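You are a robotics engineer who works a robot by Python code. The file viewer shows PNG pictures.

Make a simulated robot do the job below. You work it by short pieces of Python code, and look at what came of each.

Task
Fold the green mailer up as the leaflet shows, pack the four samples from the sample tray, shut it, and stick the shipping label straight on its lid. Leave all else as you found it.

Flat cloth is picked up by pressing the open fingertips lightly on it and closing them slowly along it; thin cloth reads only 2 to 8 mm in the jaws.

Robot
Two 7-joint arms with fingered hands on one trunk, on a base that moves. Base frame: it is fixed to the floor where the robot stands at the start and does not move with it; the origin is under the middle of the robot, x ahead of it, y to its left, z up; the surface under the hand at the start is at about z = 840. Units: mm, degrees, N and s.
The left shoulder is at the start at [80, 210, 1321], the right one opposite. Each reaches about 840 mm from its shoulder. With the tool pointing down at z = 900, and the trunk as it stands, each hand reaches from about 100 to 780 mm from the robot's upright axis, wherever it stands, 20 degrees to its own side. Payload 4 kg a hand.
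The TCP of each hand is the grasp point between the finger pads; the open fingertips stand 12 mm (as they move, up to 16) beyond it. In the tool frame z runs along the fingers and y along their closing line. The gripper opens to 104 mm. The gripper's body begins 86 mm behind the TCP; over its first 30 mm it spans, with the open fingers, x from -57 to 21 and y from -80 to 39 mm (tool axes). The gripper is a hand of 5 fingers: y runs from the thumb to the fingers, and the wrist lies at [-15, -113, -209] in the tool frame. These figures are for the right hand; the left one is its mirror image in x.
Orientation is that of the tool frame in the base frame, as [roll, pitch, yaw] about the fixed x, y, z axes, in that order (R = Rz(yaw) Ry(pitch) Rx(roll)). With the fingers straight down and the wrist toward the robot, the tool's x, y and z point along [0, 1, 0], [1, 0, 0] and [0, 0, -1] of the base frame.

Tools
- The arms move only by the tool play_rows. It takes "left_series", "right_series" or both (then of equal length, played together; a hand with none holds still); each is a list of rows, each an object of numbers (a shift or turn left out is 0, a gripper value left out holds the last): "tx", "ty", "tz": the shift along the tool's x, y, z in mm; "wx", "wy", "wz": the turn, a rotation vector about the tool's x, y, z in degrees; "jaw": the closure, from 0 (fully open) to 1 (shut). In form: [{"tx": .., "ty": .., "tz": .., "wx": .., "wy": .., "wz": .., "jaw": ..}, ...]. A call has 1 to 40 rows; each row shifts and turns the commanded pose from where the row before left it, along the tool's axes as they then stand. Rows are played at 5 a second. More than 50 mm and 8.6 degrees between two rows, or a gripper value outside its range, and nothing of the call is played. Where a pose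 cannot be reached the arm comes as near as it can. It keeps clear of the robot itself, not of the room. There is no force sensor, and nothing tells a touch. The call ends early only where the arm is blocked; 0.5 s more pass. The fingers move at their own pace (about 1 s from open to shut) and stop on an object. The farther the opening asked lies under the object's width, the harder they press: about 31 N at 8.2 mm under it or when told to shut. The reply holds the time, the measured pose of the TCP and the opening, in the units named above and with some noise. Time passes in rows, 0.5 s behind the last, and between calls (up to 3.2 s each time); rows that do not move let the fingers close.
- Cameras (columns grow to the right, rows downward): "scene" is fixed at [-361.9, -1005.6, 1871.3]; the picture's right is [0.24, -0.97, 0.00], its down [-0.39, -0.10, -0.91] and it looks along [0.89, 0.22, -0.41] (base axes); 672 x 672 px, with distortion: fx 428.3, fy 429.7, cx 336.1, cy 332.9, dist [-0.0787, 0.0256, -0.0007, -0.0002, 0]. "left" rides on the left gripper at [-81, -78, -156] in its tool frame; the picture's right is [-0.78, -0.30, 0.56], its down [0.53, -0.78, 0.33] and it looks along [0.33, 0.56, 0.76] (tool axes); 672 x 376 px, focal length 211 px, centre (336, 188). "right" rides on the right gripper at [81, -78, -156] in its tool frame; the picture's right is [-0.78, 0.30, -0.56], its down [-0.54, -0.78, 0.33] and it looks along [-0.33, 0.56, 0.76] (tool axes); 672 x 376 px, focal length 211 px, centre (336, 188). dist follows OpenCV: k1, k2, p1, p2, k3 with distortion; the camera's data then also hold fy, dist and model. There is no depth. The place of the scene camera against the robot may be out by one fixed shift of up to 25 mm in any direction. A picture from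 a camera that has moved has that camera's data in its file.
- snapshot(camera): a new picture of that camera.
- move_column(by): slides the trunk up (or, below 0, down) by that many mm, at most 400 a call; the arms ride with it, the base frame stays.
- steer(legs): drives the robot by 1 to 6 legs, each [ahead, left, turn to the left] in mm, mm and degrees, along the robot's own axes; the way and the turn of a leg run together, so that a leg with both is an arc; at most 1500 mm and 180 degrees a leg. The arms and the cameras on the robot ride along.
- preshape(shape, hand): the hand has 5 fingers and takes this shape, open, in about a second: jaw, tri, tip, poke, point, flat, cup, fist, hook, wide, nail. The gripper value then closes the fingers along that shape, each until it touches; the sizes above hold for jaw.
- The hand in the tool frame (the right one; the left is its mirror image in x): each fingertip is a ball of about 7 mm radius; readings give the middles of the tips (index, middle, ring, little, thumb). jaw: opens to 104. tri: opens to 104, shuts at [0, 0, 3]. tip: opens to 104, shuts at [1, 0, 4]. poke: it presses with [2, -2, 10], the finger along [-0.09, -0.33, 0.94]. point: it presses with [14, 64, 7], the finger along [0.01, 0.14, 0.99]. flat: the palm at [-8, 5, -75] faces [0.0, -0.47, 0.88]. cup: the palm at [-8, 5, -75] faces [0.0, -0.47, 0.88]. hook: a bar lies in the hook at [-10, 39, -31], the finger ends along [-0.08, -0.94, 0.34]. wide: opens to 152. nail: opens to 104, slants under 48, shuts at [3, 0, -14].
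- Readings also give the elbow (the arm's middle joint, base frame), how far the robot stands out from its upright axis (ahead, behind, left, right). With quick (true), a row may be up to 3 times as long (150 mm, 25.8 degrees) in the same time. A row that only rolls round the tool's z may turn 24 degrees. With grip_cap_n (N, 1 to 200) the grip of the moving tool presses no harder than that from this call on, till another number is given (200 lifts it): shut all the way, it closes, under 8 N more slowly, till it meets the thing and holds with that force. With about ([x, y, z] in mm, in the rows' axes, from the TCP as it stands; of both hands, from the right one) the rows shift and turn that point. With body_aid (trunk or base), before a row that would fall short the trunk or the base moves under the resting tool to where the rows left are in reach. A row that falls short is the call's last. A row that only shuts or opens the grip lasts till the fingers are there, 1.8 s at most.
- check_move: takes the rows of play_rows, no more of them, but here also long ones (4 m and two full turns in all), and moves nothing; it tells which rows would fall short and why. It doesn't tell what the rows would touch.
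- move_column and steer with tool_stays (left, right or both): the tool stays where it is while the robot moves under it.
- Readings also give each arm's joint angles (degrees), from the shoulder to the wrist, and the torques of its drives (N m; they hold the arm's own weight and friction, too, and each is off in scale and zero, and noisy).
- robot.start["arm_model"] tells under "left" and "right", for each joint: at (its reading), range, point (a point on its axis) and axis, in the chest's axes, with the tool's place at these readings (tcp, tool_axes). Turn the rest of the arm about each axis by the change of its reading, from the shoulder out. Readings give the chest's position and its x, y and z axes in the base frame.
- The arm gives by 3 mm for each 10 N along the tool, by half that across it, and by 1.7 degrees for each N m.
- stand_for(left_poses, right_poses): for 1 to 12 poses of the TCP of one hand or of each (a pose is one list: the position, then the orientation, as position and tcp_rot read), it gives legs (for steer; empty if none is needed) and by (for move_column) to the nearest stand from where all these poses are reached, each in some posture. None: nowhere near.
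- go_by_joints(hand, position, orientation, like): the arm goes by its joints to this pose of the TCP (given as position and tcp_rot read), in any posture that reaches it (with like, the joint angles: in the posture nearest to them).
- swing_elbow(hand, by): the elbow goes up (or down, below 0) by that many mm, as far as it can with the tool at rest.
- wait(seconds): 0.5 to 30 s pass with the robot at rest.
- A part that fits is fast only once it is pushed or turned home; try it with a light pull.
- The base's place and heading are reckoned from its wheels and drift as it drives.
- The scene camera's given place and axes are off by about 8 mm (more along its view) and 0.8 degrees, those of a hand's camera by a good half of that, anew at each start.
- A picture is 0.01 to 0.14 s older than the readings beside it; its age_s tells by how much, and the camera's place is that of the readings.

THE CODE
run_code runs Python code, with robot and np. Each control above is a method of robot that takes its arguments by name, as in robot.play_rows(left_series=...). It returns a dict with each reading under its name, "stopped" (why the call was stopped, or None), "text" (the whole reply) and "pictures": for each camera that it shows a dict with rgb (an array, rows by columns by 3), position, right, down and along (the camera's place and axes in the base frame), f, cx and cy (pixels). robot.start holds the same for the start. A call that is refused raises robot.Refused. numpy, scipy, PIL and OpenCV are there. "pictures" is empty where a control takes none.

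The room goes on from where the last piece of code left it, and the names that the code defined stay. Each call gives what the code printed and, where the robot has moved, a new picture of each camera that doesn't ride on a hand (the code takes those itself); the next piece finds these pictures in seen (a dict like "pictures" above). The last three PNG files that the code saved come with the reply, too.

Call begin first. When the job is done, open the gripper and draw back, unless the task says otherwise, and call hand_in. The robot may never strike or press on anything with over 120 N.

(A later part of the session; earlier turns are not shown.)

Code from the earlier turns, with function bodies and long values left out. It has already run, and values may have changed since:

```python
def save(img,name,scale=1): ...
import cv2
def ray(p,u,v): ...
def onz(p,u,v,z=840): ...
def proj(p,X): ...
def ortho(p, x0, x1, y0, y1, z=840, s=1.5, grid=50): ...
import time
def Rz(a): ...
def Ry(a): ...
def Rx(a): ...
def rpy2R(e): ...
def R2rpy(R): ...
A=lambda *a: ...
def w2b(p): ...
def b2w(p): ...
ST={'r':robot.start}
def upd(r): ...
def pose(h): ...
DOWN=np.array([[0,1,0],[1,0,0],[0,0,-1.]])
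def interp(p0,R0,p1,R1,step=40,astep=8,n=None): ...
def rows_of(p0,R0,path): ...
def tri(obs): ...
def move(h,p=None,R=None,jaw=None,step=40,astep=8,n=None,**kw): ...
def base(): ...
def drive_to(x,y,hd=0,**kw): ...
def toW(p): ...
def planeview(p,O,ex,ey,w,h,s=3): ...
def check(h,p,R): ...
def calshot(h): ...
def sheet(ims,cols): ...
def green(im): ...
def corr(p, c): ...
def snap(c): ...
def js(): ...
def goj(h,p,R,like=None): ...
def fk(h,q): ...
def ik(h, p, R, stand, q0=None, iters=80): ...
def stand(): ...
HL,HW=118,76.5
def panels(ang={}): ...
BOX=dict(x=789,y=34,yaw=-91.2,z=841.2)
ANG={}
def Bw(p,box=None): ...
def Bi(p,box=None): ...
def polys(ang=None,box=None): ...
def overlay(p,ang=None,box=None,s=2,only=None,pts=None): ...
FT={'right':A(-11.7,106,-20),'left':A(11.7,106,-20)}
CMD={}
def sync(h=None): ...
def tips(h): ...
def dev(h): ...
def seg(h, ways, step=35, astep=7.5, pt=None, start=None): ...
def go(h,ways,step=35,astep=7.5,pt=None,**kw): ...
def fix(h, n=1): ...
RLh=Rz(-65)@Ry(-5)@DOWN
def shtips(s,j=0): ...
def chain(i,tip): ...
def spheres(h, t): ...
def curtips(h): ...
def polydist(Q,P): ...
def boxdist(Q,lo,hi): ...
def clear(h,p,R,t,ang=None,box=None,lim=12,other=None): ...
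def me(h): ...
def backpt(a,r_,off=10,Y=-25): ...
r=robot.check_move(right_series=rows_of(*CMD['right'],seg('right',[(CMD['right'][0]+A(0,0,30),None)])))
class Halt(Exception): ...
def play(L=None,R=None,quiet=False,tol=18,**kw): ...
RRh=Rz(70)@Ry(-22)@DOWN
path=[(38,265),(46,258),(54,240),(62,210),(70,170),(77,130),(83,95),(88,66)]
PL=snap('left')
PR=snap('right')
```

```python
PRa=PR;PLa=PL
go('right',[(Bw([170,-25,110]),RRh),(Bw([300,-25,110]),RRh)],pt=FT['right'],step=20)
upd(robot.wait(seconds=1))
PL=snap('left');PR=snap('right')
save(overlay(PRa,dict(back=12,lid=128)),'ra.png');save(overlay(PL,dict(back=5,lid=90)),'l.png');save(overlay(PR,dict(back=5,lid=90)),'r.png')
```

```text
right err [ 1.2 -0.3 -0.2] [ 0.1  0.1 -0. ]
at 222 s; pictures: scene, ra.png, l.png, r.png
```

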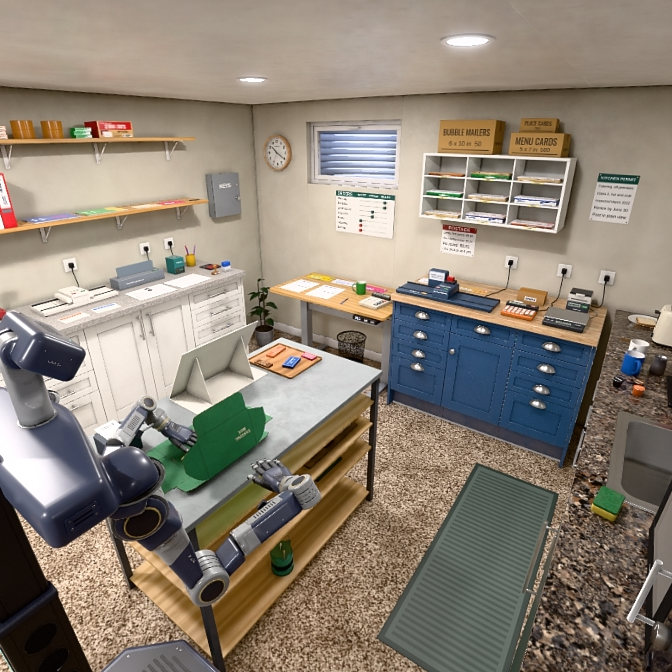

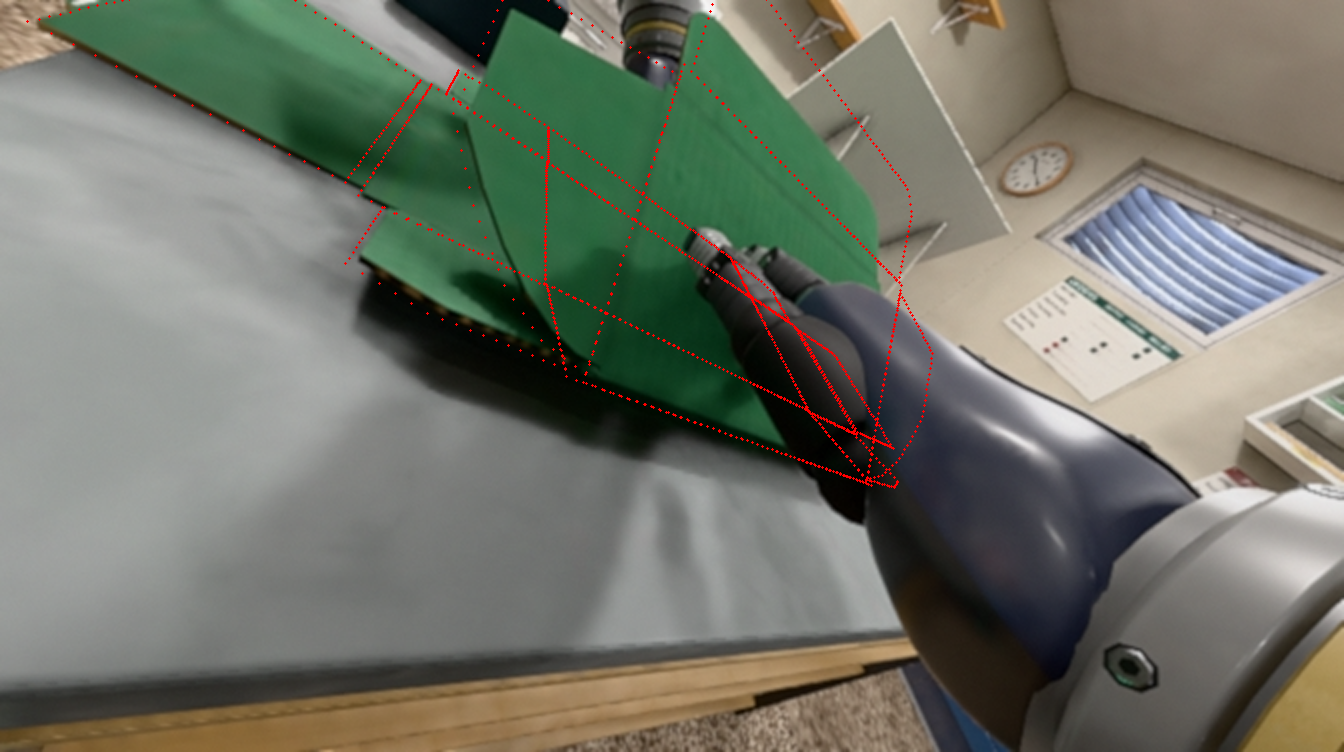

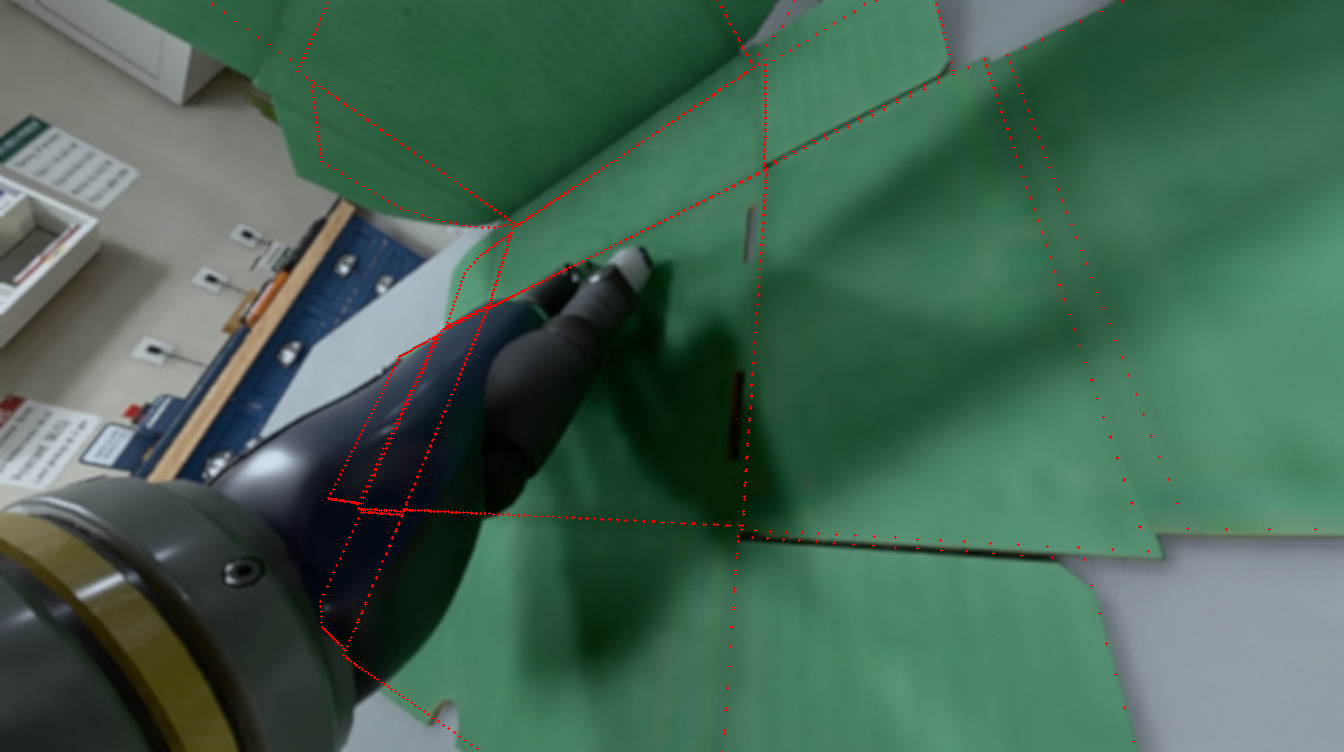

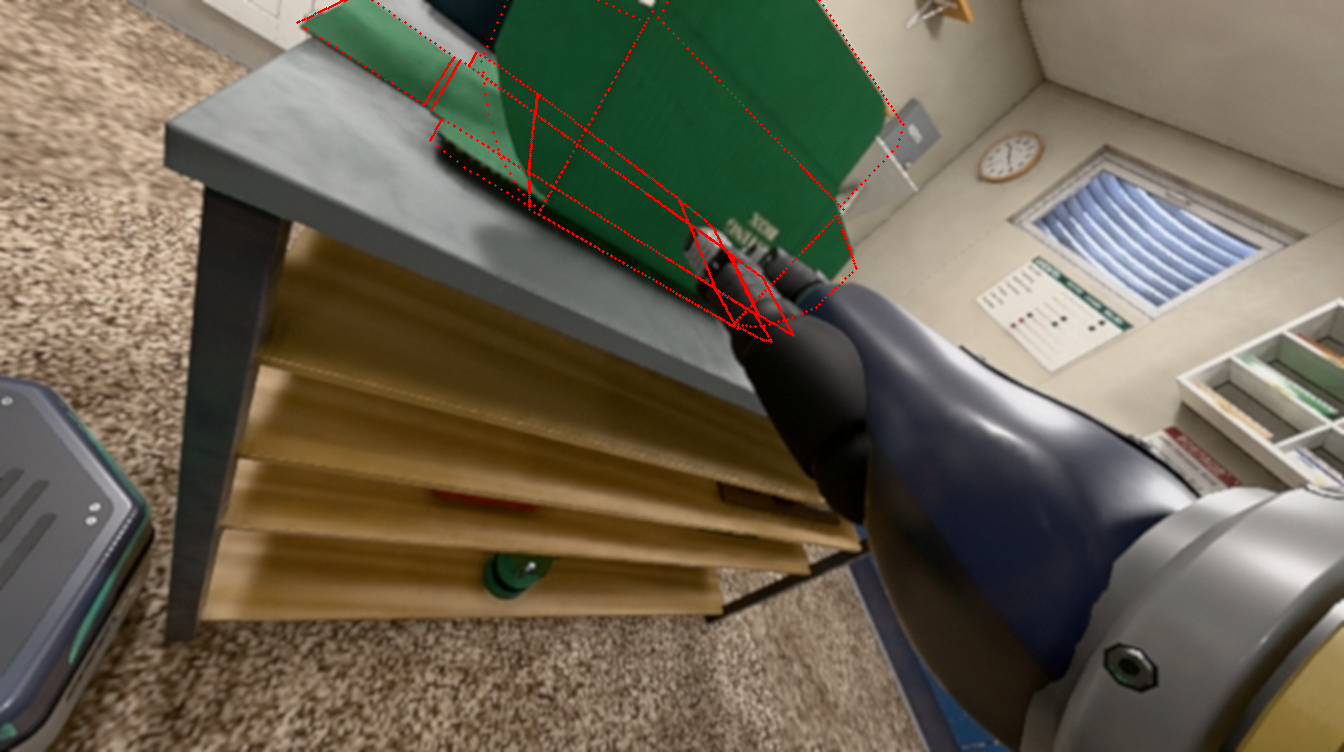

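```python
_snap2=snap
def snap(c):
    p=_snap2(c); p['hands']=[(h,)+me(h) for h in('left','right')]; p['cam']=c; return p
def prep(p):
    if 'G' in p: return
    f=np.log(p['rgb'].astype(np.float32)+8); G=[]
    for sg in(2.5,1.0):
        b=cv2.GaussianBlur(f,(0,0),sg); gx=cv2.Sobel(b,-1,1,0)/8*sg; gy=cv2.Sobel(b,-1,0,1)/8*sg
        G.append(np.stack([(gx*gx).sum(2),(gx*gy).sum(2),(gy*gy).sum(2)],2))
    p['G']=G
    r=p['rgb'].astype(np.float32)+3; p['green']=((r[...,1]-np.maximum(r[...,0],r[...,2]))/r[...,1]>0.12)
    m=np.zeros(r.shape[:2],np.uint8); p['occ']=[]
    dep=np.full(r.shape[:2],1e4,np.float32)
    for h,pp,R,t in p.get('hands',[]):
        P,rr,N=spheres(h,t); Q=P@R.T+pp; uv,d=proj(p,Q)
        for k in np.argsort(-d):
            if d[k]<15 or (h==p['cam'] and N[k]=='cam') or np.abs(uv[k]).max()>3000: continue
            ob=np.linalg.norm(Q[k]-p['position'])/d[k]
            cv2.circle(dep,(int(uv[k,0]),int(uv[k,1])),int(p['f']*(rr[k]+2)/d[k]*ob),float(d[k]-rr[k]),-1)
    p['dep']=dep
def clipnear(C,n=15):
    out=[]
    for a,b in zip(C,np.roll(C,-1,0)):
        if a[2]>=n: out.append(a)
        if (a[2]>=n)!=(b[2]>=n): out.append(a+(b-a)*(n-a[2])/(b[2]-a[2]))
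    return np.array(out)
def score(p,PP,lev):
    Rc=np.stack([p['right'],p['down'],p['along']],1); o=p['position']; H,W=p['green'].shape
    Cs=[(P-o)@Rc for P in PP.values()]
    m=np.zeros((H,W),np.uint8)
    for C in Cs:
        c=clipnear(C)
        if len(c)>2: cv2.fillConvexPoly(m,np.clip((c[:,:2]/c[:,2:]*p['f']+[p['cx'],p['cy']])*8,-2e5,2e5).astype(np.int32),1,shift=3)
    m=m>0; free=p['dep']>9e3
    reg=((m&p['green']).sum()-(m&~p['green']&free).sum())
    a=np.concatenate(Cs); b=np.concatenate([np.roll(C,-1,0) for C in Cs]); 
    n=np.maximum(1,(np.linalg.norm(b-a,axis=1)/5).round().astype(int)); idx=np.repeat(np.arange(len(a)),n); s=(np.arange(len(idx))-np.repeat(np.cumsum(n)-n,n)+.5)/n[idx]
    Q=a[idx]+(b-a)[idx]*s[:,None]; D=((b-a)/n[:,None])[idx]
    ok=Q[:,2]>20; Q=Q[ok];D=D[ok]; uv=Q[:,:2]/Q[:,2:]*p['f']+[p['cx'],p['cy']]
    ok=(uv[:,0]>1)&(uv[:,0]<W-2)&(uv[:,1]>1)&(uv[:,1]<H-2); Q,D,uv=Q[ok],D[ok],uv[ok]
    if len(Q)==0: return reg*0.1
    vis=p['dep'][uv[:,1].astype(int),uv[:,0].astype(int)]>Q[:,2]
    for C in Cs:
        nn=np.cross(C[1]-C[0],C[2]-C[1]); nn/=np.linalg.norm(nn); t=(C[0]@nn)/(Q@nn+1e-9)
        E=np.cross(nn,np.roll(C,-1,0)-C); X=Q*t[:,None]
        vis&=~((t>0)&(t<0.985)&((X@E.T-(C*E).sum(1))>0).all(1))
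    Q,D,uv=Q[vis],D[vis],uv[vis]
    if len(Q)==0: return reg*0.1
    d=(D[:,:2]-Q[:,:2]/Q[:,2:]*D[:,2:])/Q[:,2:]*p['f']; l=np.linalg.norm(d,axis=1)+1e-9; nx,ny=-d[:,1]/l,d[:,0]/l
    g=cv2.remap(p['G'][lev],uv[:,0].astype(np.float32)[:,None],uv[:,1].astype(np.float32)[:,None],cv2.INTER_LINEAR)[:,0]
    gn=np.sqrt(np.maximum(0,g[:,0]*nx*nx+2*g[:,1]*nx*ny+g[:,2]*ny*ny)); gt=np.sqrt(np.maximum(0,g[:,0]*ny*ny-2*g[:,1]*nx*ny+g[:,2]*nx*nx))
    e=np.maximum(gn-gt,0); e=e/(e+0.08)-0.15
    return reg*0.1+(e*np.minimum(l,8)).sum()
def fit(pics,free,ang=None,box=None,it=14,pop=40,show=True,seed=0):
    # free: {name: sigma}
    ang=dict(ANG if ang is None else ang); box=dict(box or BOX); ks=list(free); rng=np.random.default_rng(seed)
    for p in pics: prep(p)
    def un(v):
        a=dict(ang);b=dict(box)
        for k,x in zip(ks,v): (b if k in box else a)[k]=float(x)
        return a,b
    def f(v,lev):
        PP=polys(*un(v)); return sum(score(p,PP,lev) for p in pics)
    mu=np.array([box[k] if k in box else ang.get(k,0) for k in ks],float); sg=np.array([free[k] for k in ks],float); C=np.diag(sg**2)
    for i in range(it):
        V=rng.multivariate_normal(mu,C,pop); V[0]=mu; s=np.array([f(v,0) for v in V]); el=V[np.argsort(-s)[:pop//5]]
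        C=0.55*C+0.45*(el-mu).T@(el-mu)/len(el); mu=el.mean(0)
    for lev,stp in((0,.4),(0,.15),(1,.1),(1,.04)):
        best=f(mu,lev)
        for rep in range(2):
            for j in range(len(ks)):
                for d in(1,-1):
                    while True:
                        v=mu.copy();v[j]+=d*stp*sg[j]; s=f(v,lev)
                        if s>best and abs(v[j]-(box[ks[j]] if ks[j] in box else ang.get(ks[j],0)))<4*sg[j]: best=s;mu=v
                        else: break
    print('fit',{k:round(x,1) for k,x in zip(ks,mu.tolist())},round(best))
    return un(mu)
t=time.time()
PL=snap('left');PR=snap('right')
ANG,BOX=fit([PL,PR],dict(back=6,lid=10,tuck=8,x=2,y=2,yaw=1),dict(back=13,lid=88)); print(time.time()-t)
a,b=fit([PLa,PRa],dict(back=6,lid=10,tuck=8),dict(back=15,lid=133))
save(overlay(PR),'r.png');save(overlay(PRa,a),'ra.png')
```

```text
fit {'back': 12.3, 'lid': 90.5, 'tuck': -4.2, 'x': 786.9, 'y': 39.8, 'yaw': -89.8} 18660
7.586541175842285
fit {'back': 15.1, 'lid': 134.2, 'tuck': 2.5} 19618
at 222 s; pictures: r.png, ra.png
```

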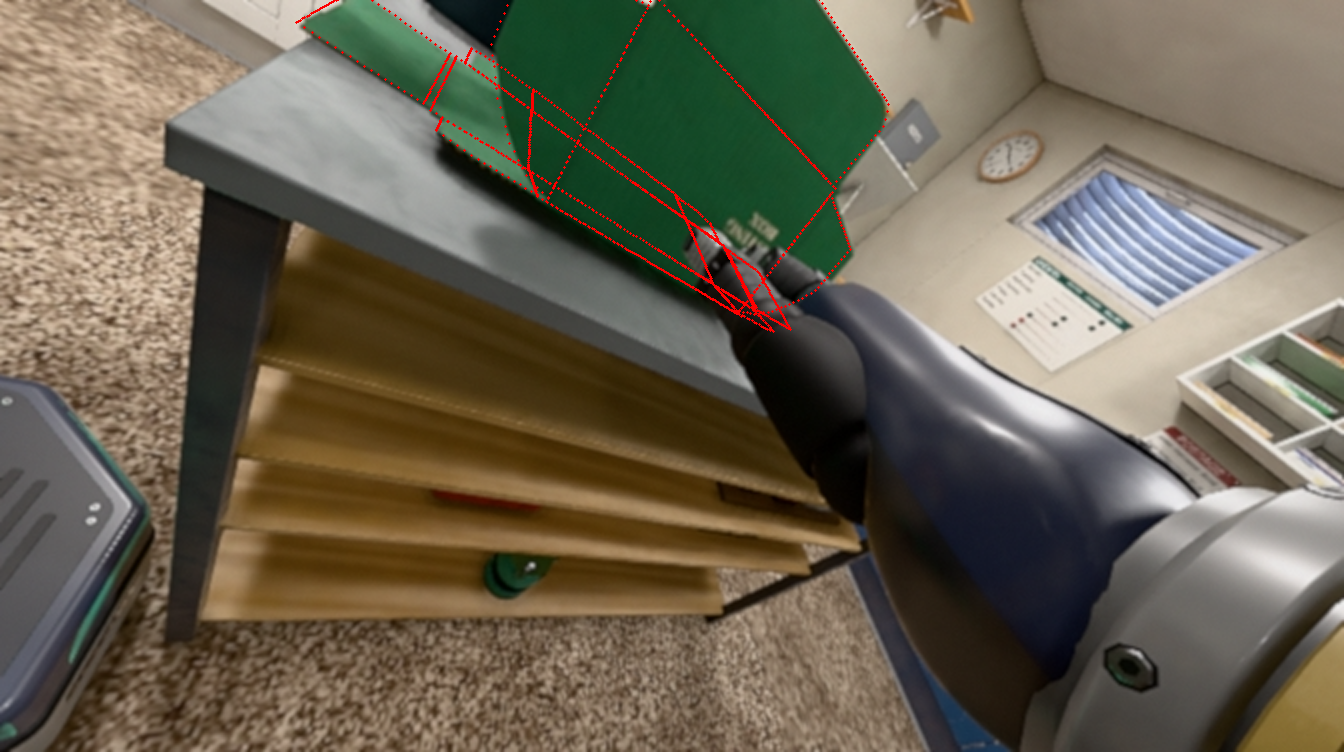

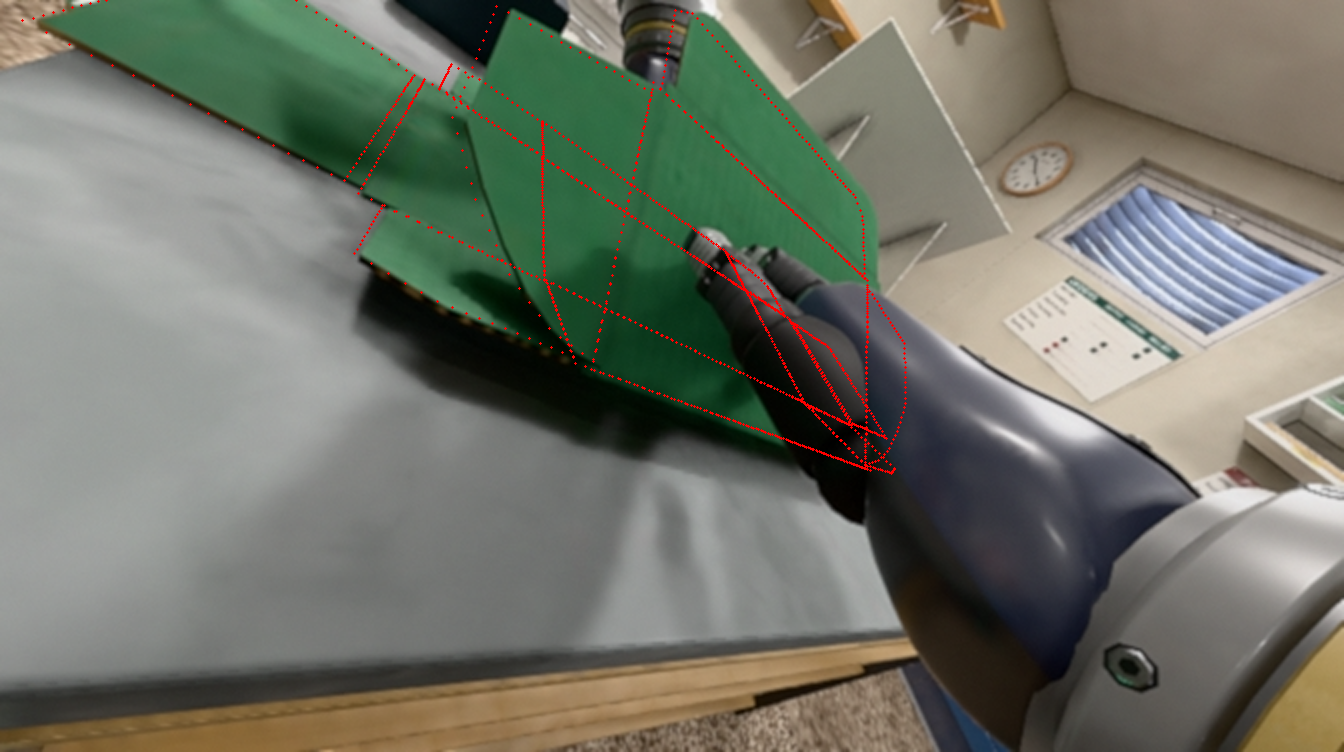

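```python
JT={'right':A(-11,59,4),'left':A(11,59,4)}
def RB(yaw,pitch=0,roll=0): return Rz(BOX['yaw']+yaw)@Ry(pitch)@Rx(roll)@DOWN
def lidpt(a,r_,off,b=0,Y=-30):
    a=np.radians(a);b=np.radians(b); return Bw([HW+79*np.cos(b)+r_*np.cos(a)-off*np.sin(a),Y,79*np.sin(b)+r_*np.sin(a)+off*np.cos(a)])
R1=RB(165,-12)
ways=[(Bw([300,-30,270]),R1),(Bw([75,-30,270]),R1),(Bw([75,-30,205]),R1)]+[(lidpt(a,192,9,b),R1) for a,b in[(100,8),(90,3),(75,0),(60,0),(45,0),(30,0),(15,0),(0,0)]]
for (tp,R),an in zip(ways,[103,103,103,100,90,75,60,45,30,15,0]):
    q,e,m,el=ik('right',tp-R@JT['right'],R,stand()); print(an,clear('right',tp-R@JT['right'],R,shtips('jaw'),dict(back=0,lid=an),other=me('left')),round(e),round(m))
upd(robot.preshape(shape='jaw',hand='right'))
go('right',ways[:3],pt=JT['right']); js()
PR=snap('right');save(overlay(PR),'r.png')
```

```text
103 {} 0 31
103 {} 0 42
103 {} 0 46
100 {'tuck': ('ring1', -9)} 0 45
90 {'tuck': ('ring1', -8)} 0 44
75 {'tuck': ('little2', -8)} 0 42
60 {'tuck': ('little2', -1)} 0 40
45 {'tuck': ('ring2', 1)} 0 38
30 {'tuck': ('middle2', 1)} 0 36
15 {'tuck': ('middle2', 1)} 0 35
0 {'tuck': ('middle2', 1)} 0 36
  right err [ 2.2  0.8 -0.6] [ 0.1 -0.   0.1]
L [20.9, 30.0, 11.5, 64.1, 39.0, -96.4, -92.5] [429.2  54.6 968.4] R [-2.4, 52.2, -32.2, 79.6, 55.6, -80.5, -28.6] [ 532.5 -408.5 1039.1] chest z 1237.8
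at 226 s; pictures: scene, r.png
```

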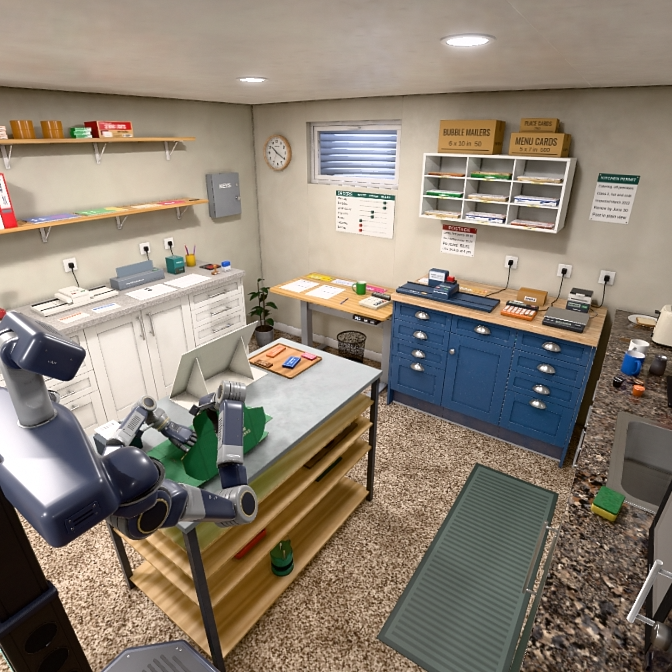

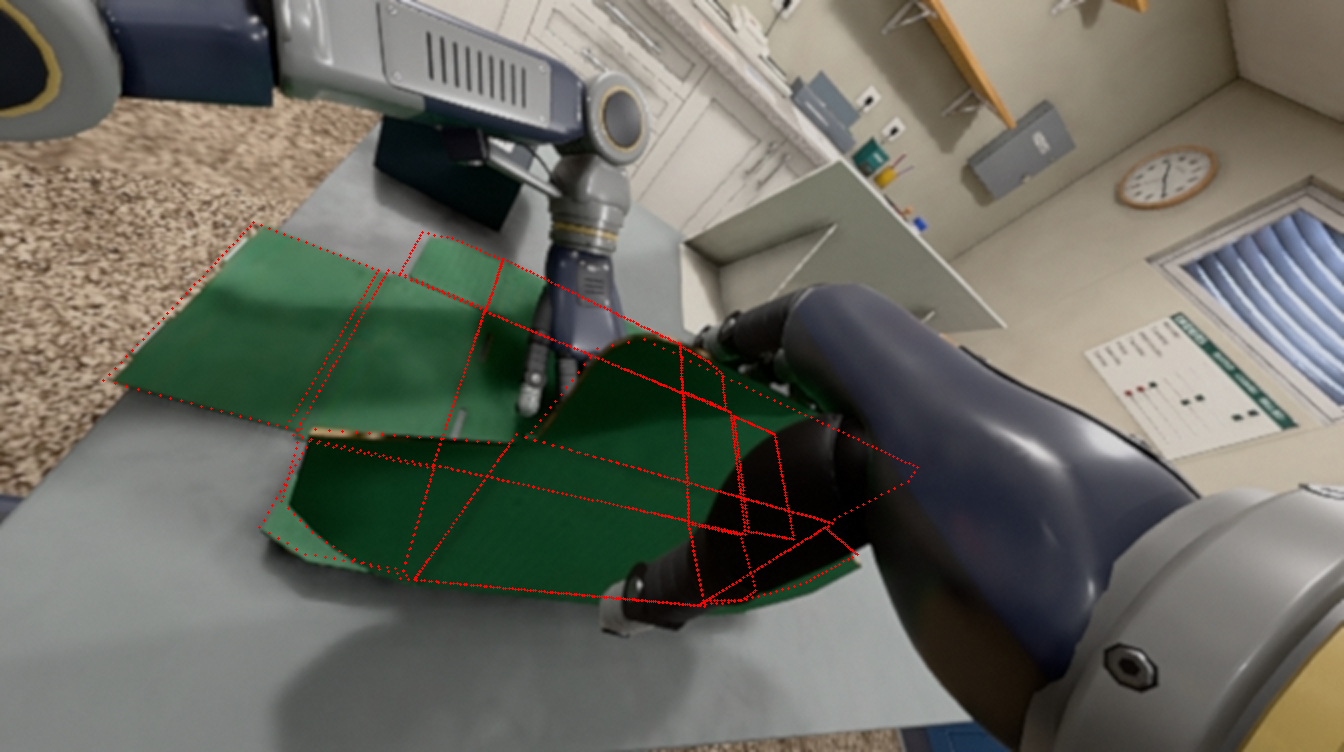

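```python
go('right',[(lidpt(a,196,o,b),R1) for a,b,o in[(100,8,20),(90,3,18),(75,0,16),(60,0,13),(45,0,10),(30,0,9),(15,0,9),(0,0,8)]],pt=JT['right'],step=20)
upd(robot.wait(seconds=1))
PRa=snap('right');PLa=snap('left')
a,b=fit([PLa,PRa],dict(back=3,lid=6,tuck=10),dict(back=1,lid=2))
go('right',[(lidpt(a_,r_,9),R1) for a_,r_ in[(15,196),(30,200),(45,212),(55,235),(58,270)]],pt=JT['right'],step=20)
upd(robot.wait(seconds=1))
PR=snap('right');PL=snap('left')
ANG,BOX=fit([PL,PR],dict(back=4,lid=20,tuck=8),dict(back=3,lid=30))
save(overlay(PRa,a),'ra.png');save(overlay(PR),'r.png')
```

```text
right err [ 1.8 -1.4 -0.5] [0.2 0.  0.1]
fit {'back': 1.2, 'lid': -2.7, 'tuck': 0.9} 16657
  right err [ 1.9  1.3 -0.6] [-0.   0.   0.2]
fit {'back': 0.7, 'lid': 1.1, 'tuck': 2.0} 17438
at 241 s; pictures: scene, ra.png, r.png
```

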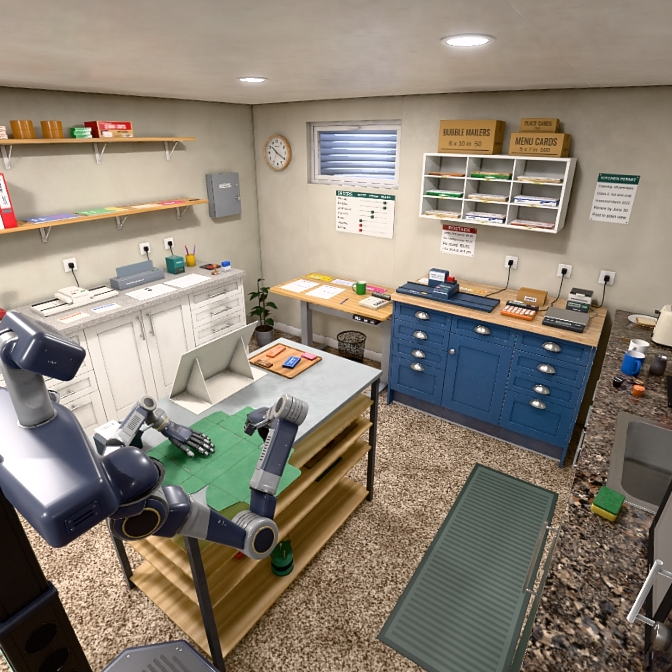

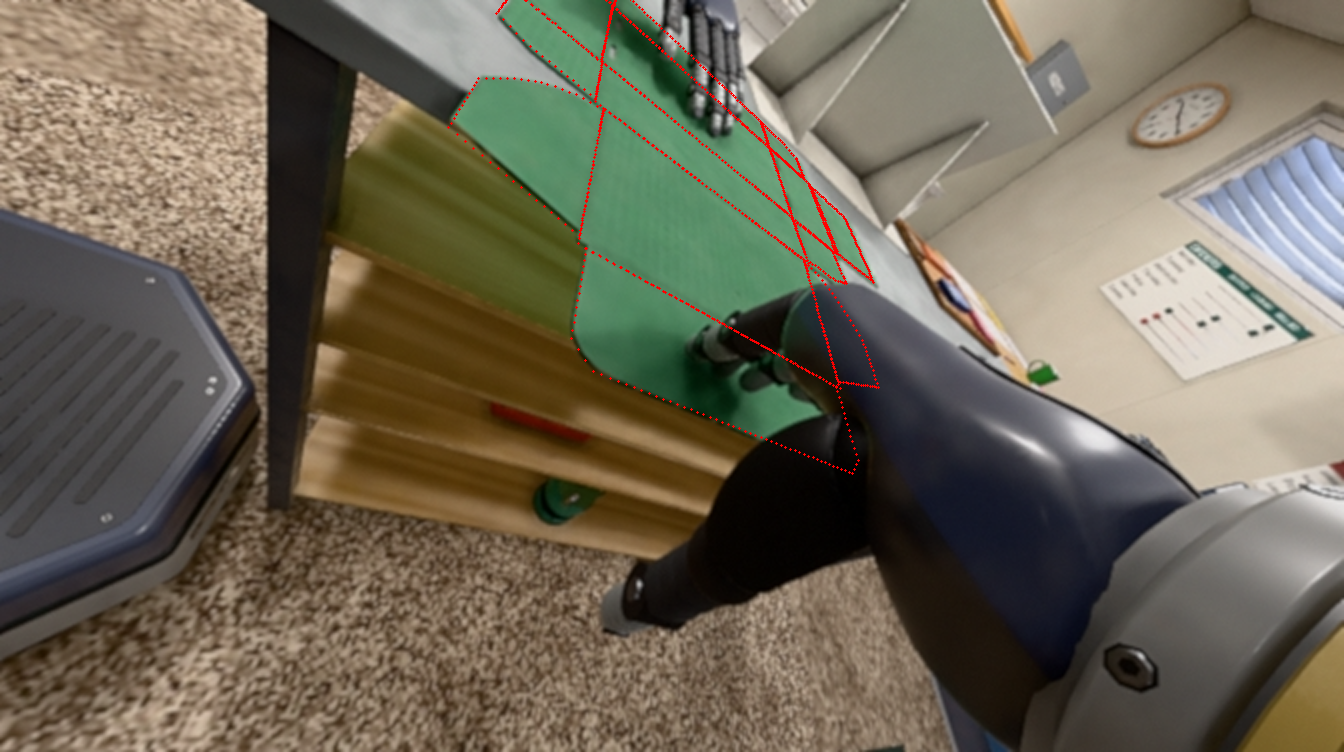

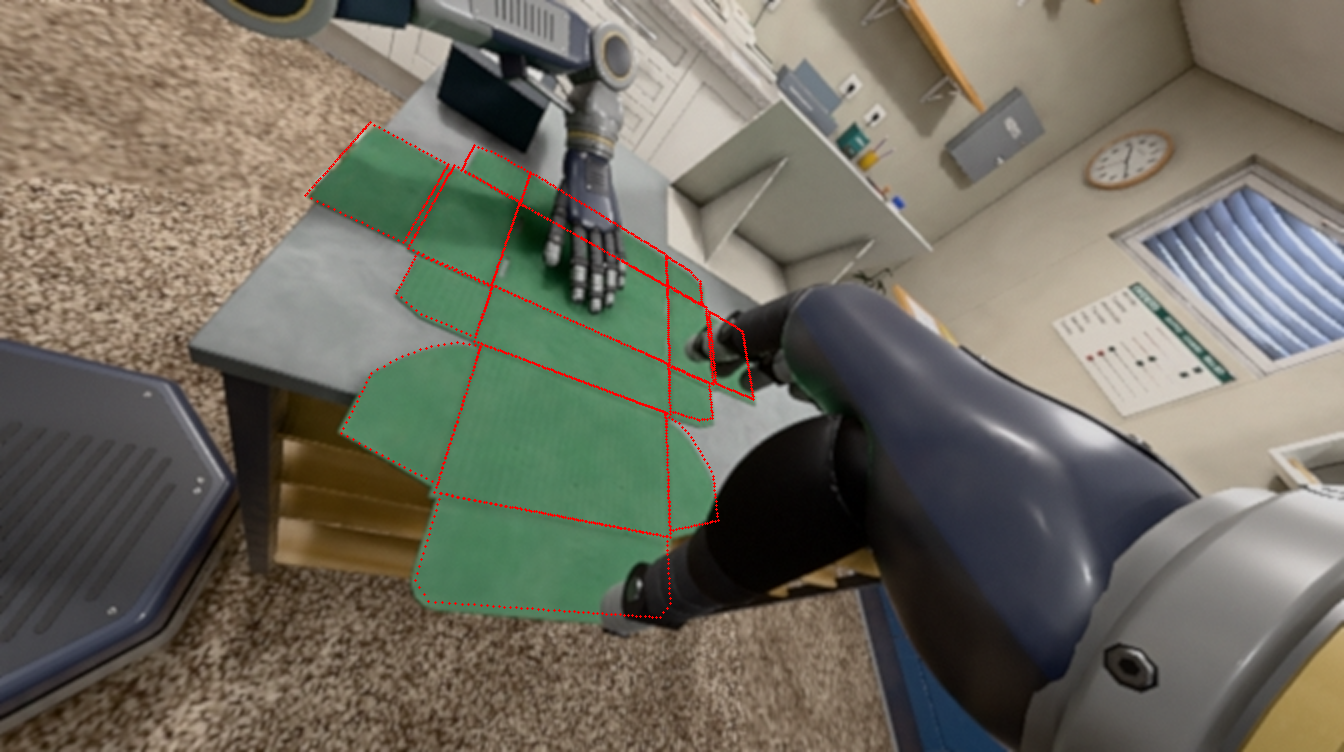

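```python
upd(robot.preshape(shape='flat',hand='right'))
RRh=RB(160,-22)
go('right',[(backpt(0,325,-100),RRh),(backpt(0,325,40),RRh),(backpt(0,262,40),RRh)],pt=FT['right'])
go('right',[(backpt(a,262,o),RRh) for a,o in[(2,25),(6,18),(12,15),(18,13),(24,12),(30,11),(40,10),(50,9),(60,9),(70,9),(80,9),(90,9)]],pt=FT['right'],step=15)
PLa=snap('left');PRa=snap('right')
a,b=fit([PLa,PRa],dict(back=15,lid=15,tuck=10),dict(back=65,lid=30,tuck=5))
save(overlay(PLa,a),'la.png');save(overlay(PRa,a),'ra.png')
```

```text
right err [ 0.5 -0.7 -4.2] [-0.1  0.4 -0.2]
  right err [ 1.2  1.  -2.7] [-0.1  0.3 -0.1]
fit {'back': 1.0, 'lid': 17.9, 'tuck': 3.5} 19974
at 255 s; pictures: scene, la.png, ra.png
```

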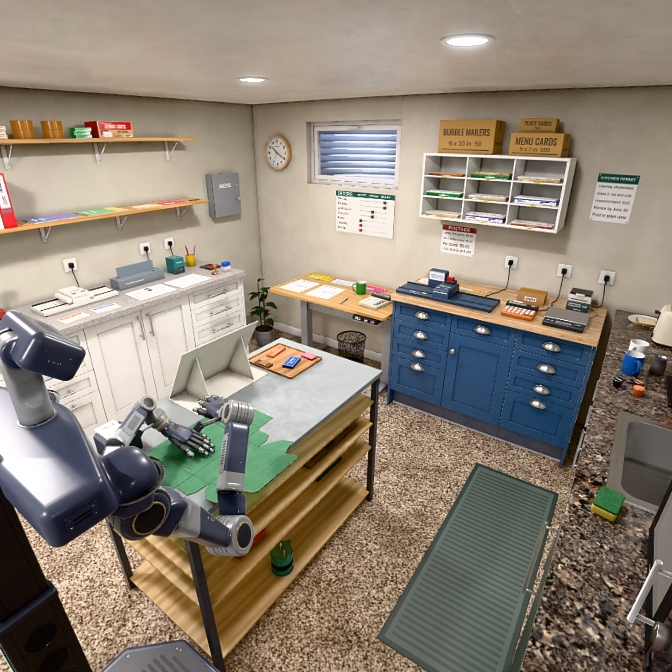

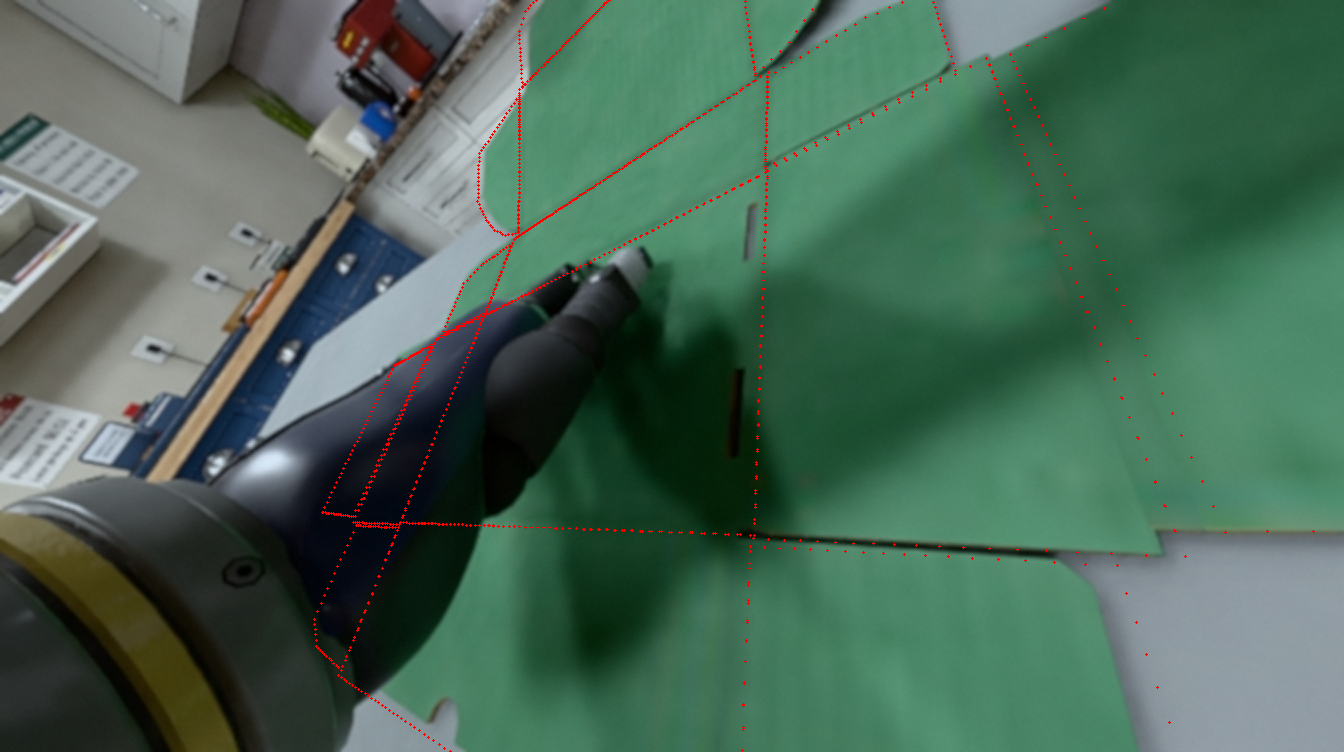

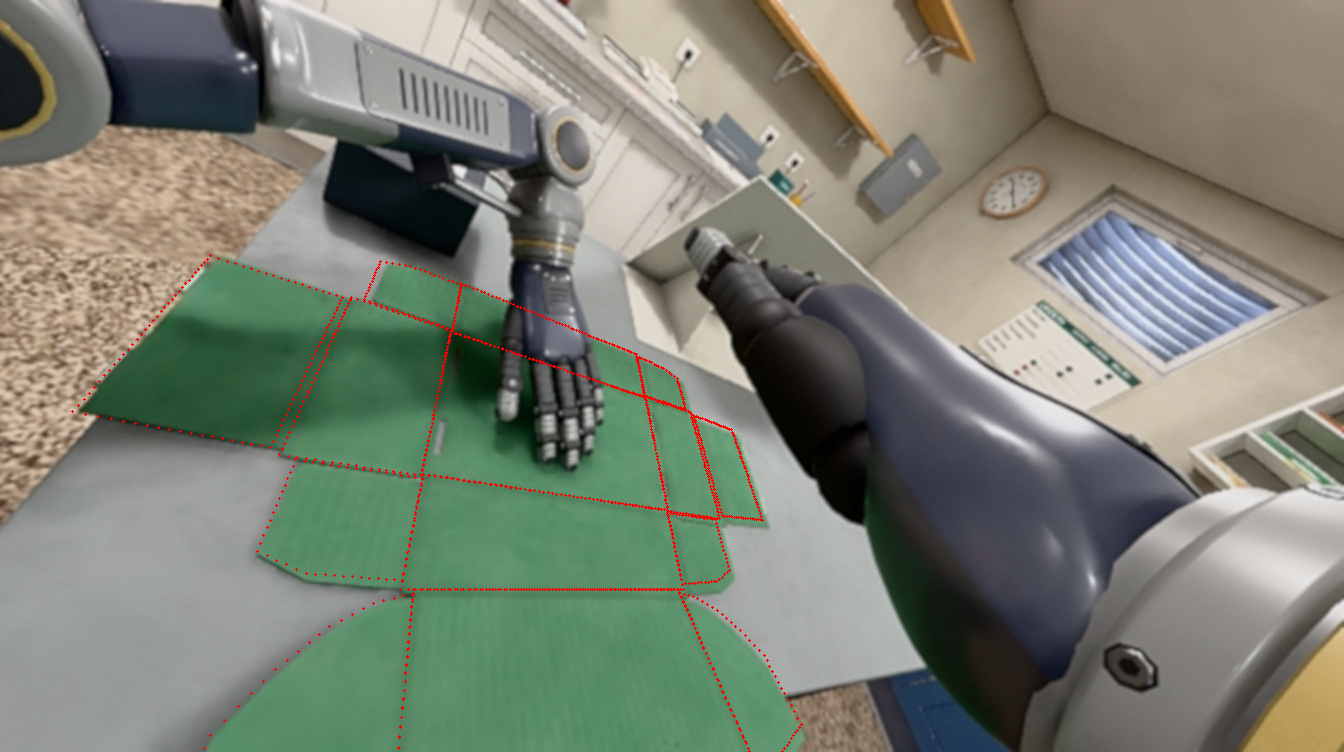

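```python
ANG=dict(back=1,lid=18,tuck=3)
go('right',[(A(600,-420,1080),Rz(30)@Ry(-10)@DOWN)],pt=FT['right'])
p0=CMD['left'][0]
go('left',[(p0+A(-50,-65,0),None)],step=12)
BOX['x']-=50;BOX['y']-=65
PL=snap('left');PR=snap('right')
ANG,BOX=fit([PL,PR],dict(x=10,y=10,yaw=3,lid=5))
save(overlay(PR),'r.png'); print(Bi(tips('left')),ST['r']['left_joint torques'])
```

```text
right err [ 2.7  1.9 -0.7] [-0.  -0.1  0.1]
  left err [ 6.1 -1.2  5.6] [-2.3 -1.8  1.5]
fit {'x': 734.5, 'y': -15.5, 'yaw': -88.0, 'lid': 16.6} 17362
[[ 53.9 -20.6   7.1]
 [ 56.    2.5   5.1]
 [ 36.9  19.6   7.1]
 [  5.9  29.2  16.2]
 [ 28.4 -65.6  24.1]] [-2.84, 1.15, -2.29, 0.97, -1.4, -1.56, -0.15]
at 260 s; pictures: scene, r.png
```

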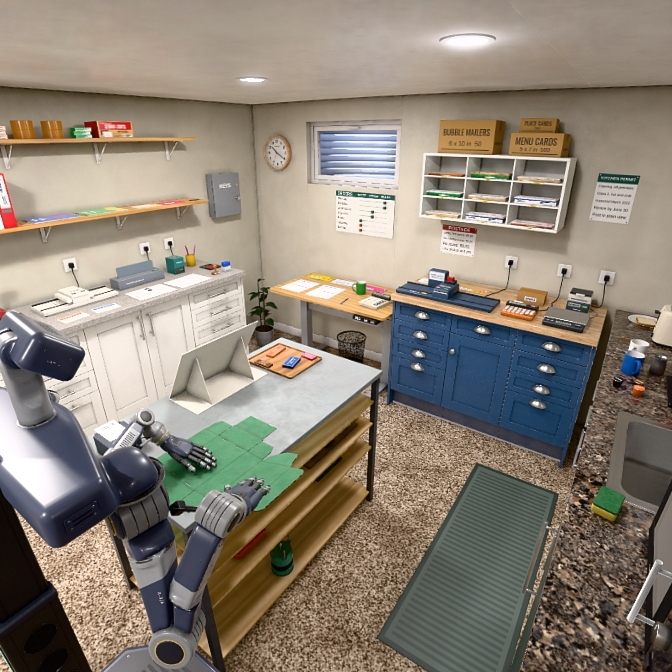

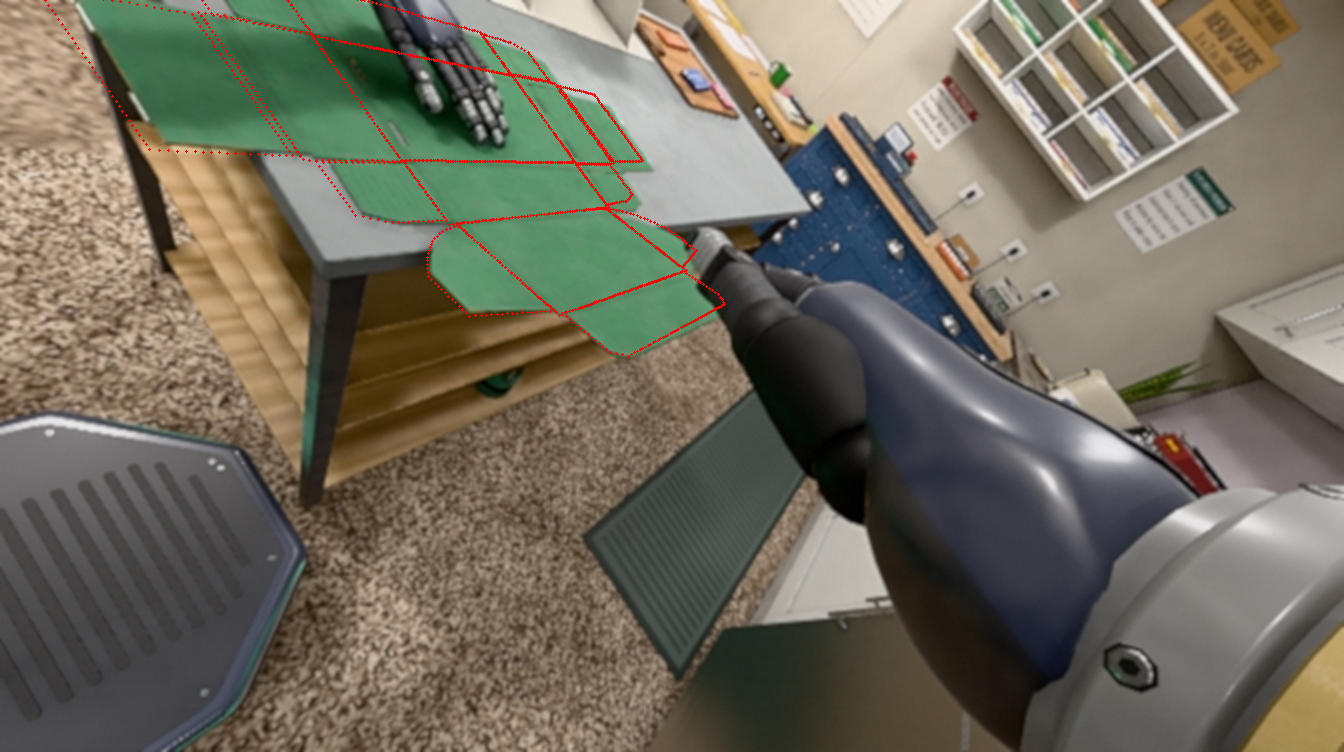

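```python
from scipy.optimize import minimize
def fit(pics,free,ang=None,box=None,it=18,pop=50,runs=2):
    ang=dict(ANG if ang is None else ang); box=dict(box or BOX); ks=list(free)
    for p in pics: prep(p)
    def un(v):
        a=dict(ang);b=dict(box)
        for k,x in zip(ks,v): (b if k in box else a)[k]=float(x)
        return a,b
    mu0=np.array([box[k] if k in box else ang.get(k,0) for k in ks],float); sg=np.array([free[k] for k in ks],float)
    def f(v,lev):
        PP=polys(*un(v)); return sum(score(p,PP,lev) for p in pics)-2*(((v-mu0)/sg)**2).sum()
    outs=[]
    for run in range(runs):
        rng=np.random.default_rng(run); mu=mu0.copy(); C=np.diag(sg**2)
        for i in range(it):
            V=rng.multivariate_normal(mu,C*1.3,pop); V[0]=mu; s=np.array([f(v,0) for v in V]); el=V[np.argsort(-s)[:pop//5]]
            C=0.6*C+0.4*(el-mu).T@(el-mu)/len(el); mu=el.mean(0)
        r=minimize(lambda v:-f(v,1),mu,method='Nelder-Mead',options=dict(initial_simplex=np.r_[[mu],mu+np.diag(np.minimum(sg*.15,1))],maxfev=40*len(ks),xatol=.05,fatol=.5))
        outs.append((r.fun,r.x))
    outs.sort(key=lambda o:o[0]); mu=outs[0][1]
    print('fit',{k:round(x,1) for k,x in zip(ks,mu.tolist())},[round(-o[0]) for o in outs],'spread',np.abs(outs[0][1]-outs[-1][1]))
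    return un(mu)
import inspect
_sc=score
def prep2(p): pass
ANG,BOX=fit([PR],dict(x=10,y=10,yaw=3,lid=5))
a,b=fit([PL],dict(x=10,y=10,yaw=3))
save(overlay(PR),'r.png');save(overlay(PL),'l.png')
```

```text
fit {'x': 746.0, 'y': -23.4, 'yaw': -90.8, 'lid': 17.7} [2544, 2542] spread [0.3 0.3 0.1 0.6]
fit {'x': 723.2, 'y': -4.0, 'yaw': -83.8} [14892, 14892] spread [0.  0.1 0. ]
at 260 s; pictures: r.png, l.png
```

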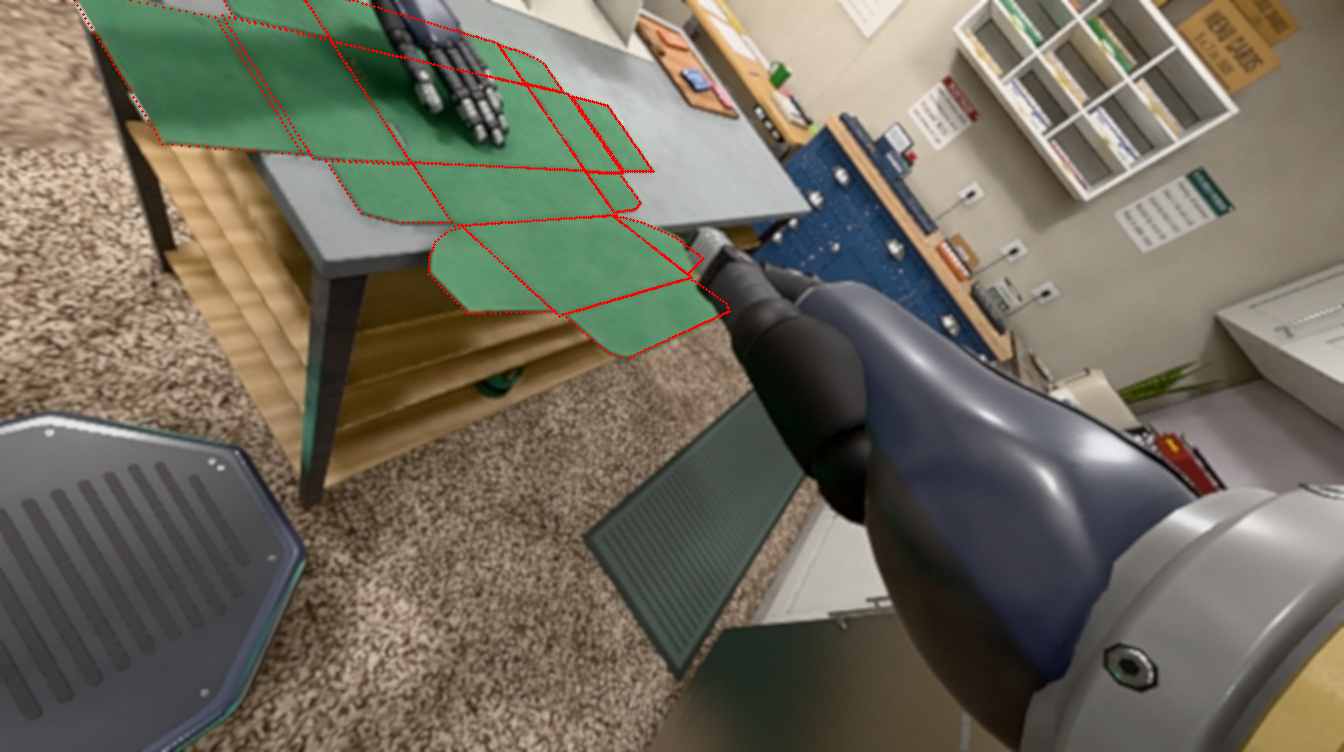

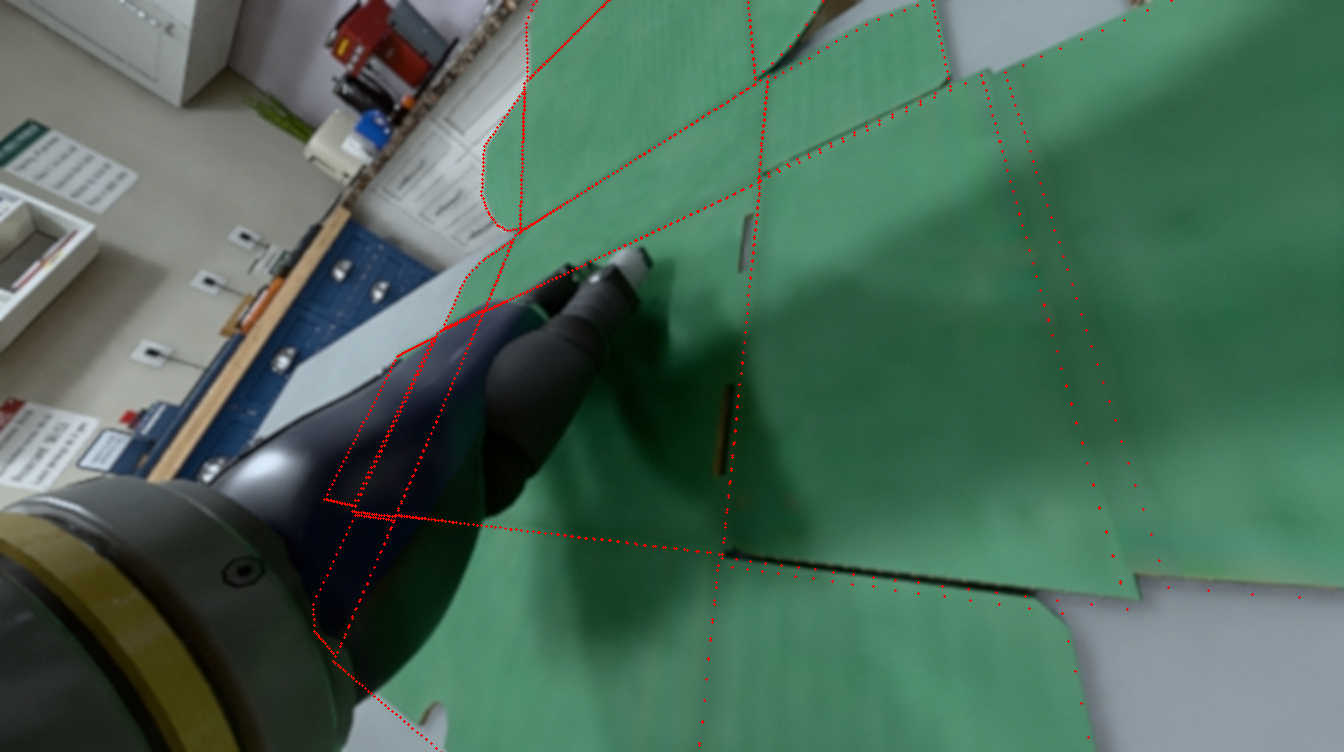

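```python
p0=CMD['left'][0]
go('left',[(p0+A(-10,-12,4),None),(p0+A(-56,-74,4),None)],step=12)
BOX['x']-=56;BOX['y']-=74
PR=snap('right')
ANG,BOX=fit([PR],dict(x=8,y=8,yaw=3,lid=5,back=3))
save(overlay(PR),'r.png'); print(Bi(tips('left')),ST['r']['left_joint torques']); js()
print(onz(PR,163,131,840))
```

```text
left err [ 4.1 -0.6  3.6] [-1.7 -1.4  1.1]
fit {'x': 690.1, 'y': -93.9, 'yaw': -90.5, 'lid': 17.1, 'back': 1.9} [3775, 3775] spread [0.8 0.4 0.1 0.3 0.2]
[[ 50.5 -32.1   8. ]
 [ 50.1  -8.2   5.2]
 [ 32.    7.4   7.9]
 [  0.7  15.9  17.3]
 [ 26.8 -77.9  25.5]] [-2.01, 1.29, -1.57, 1.88, -0.69, -1.14, -0.04]
L [7.0, 1.7, 5.7, 98.1, 42.4, -87.7, -73.9] [295.9  10.  938.5] R [99.2, 21.0, -43.7, 141.3, 75.9, -115.4, -25.2] [ 273.4 -496.3  954.6] chest z 1237.9
[ 511.7 -199.6  840. ]
at 262 s; pictures: scene, r.png
```

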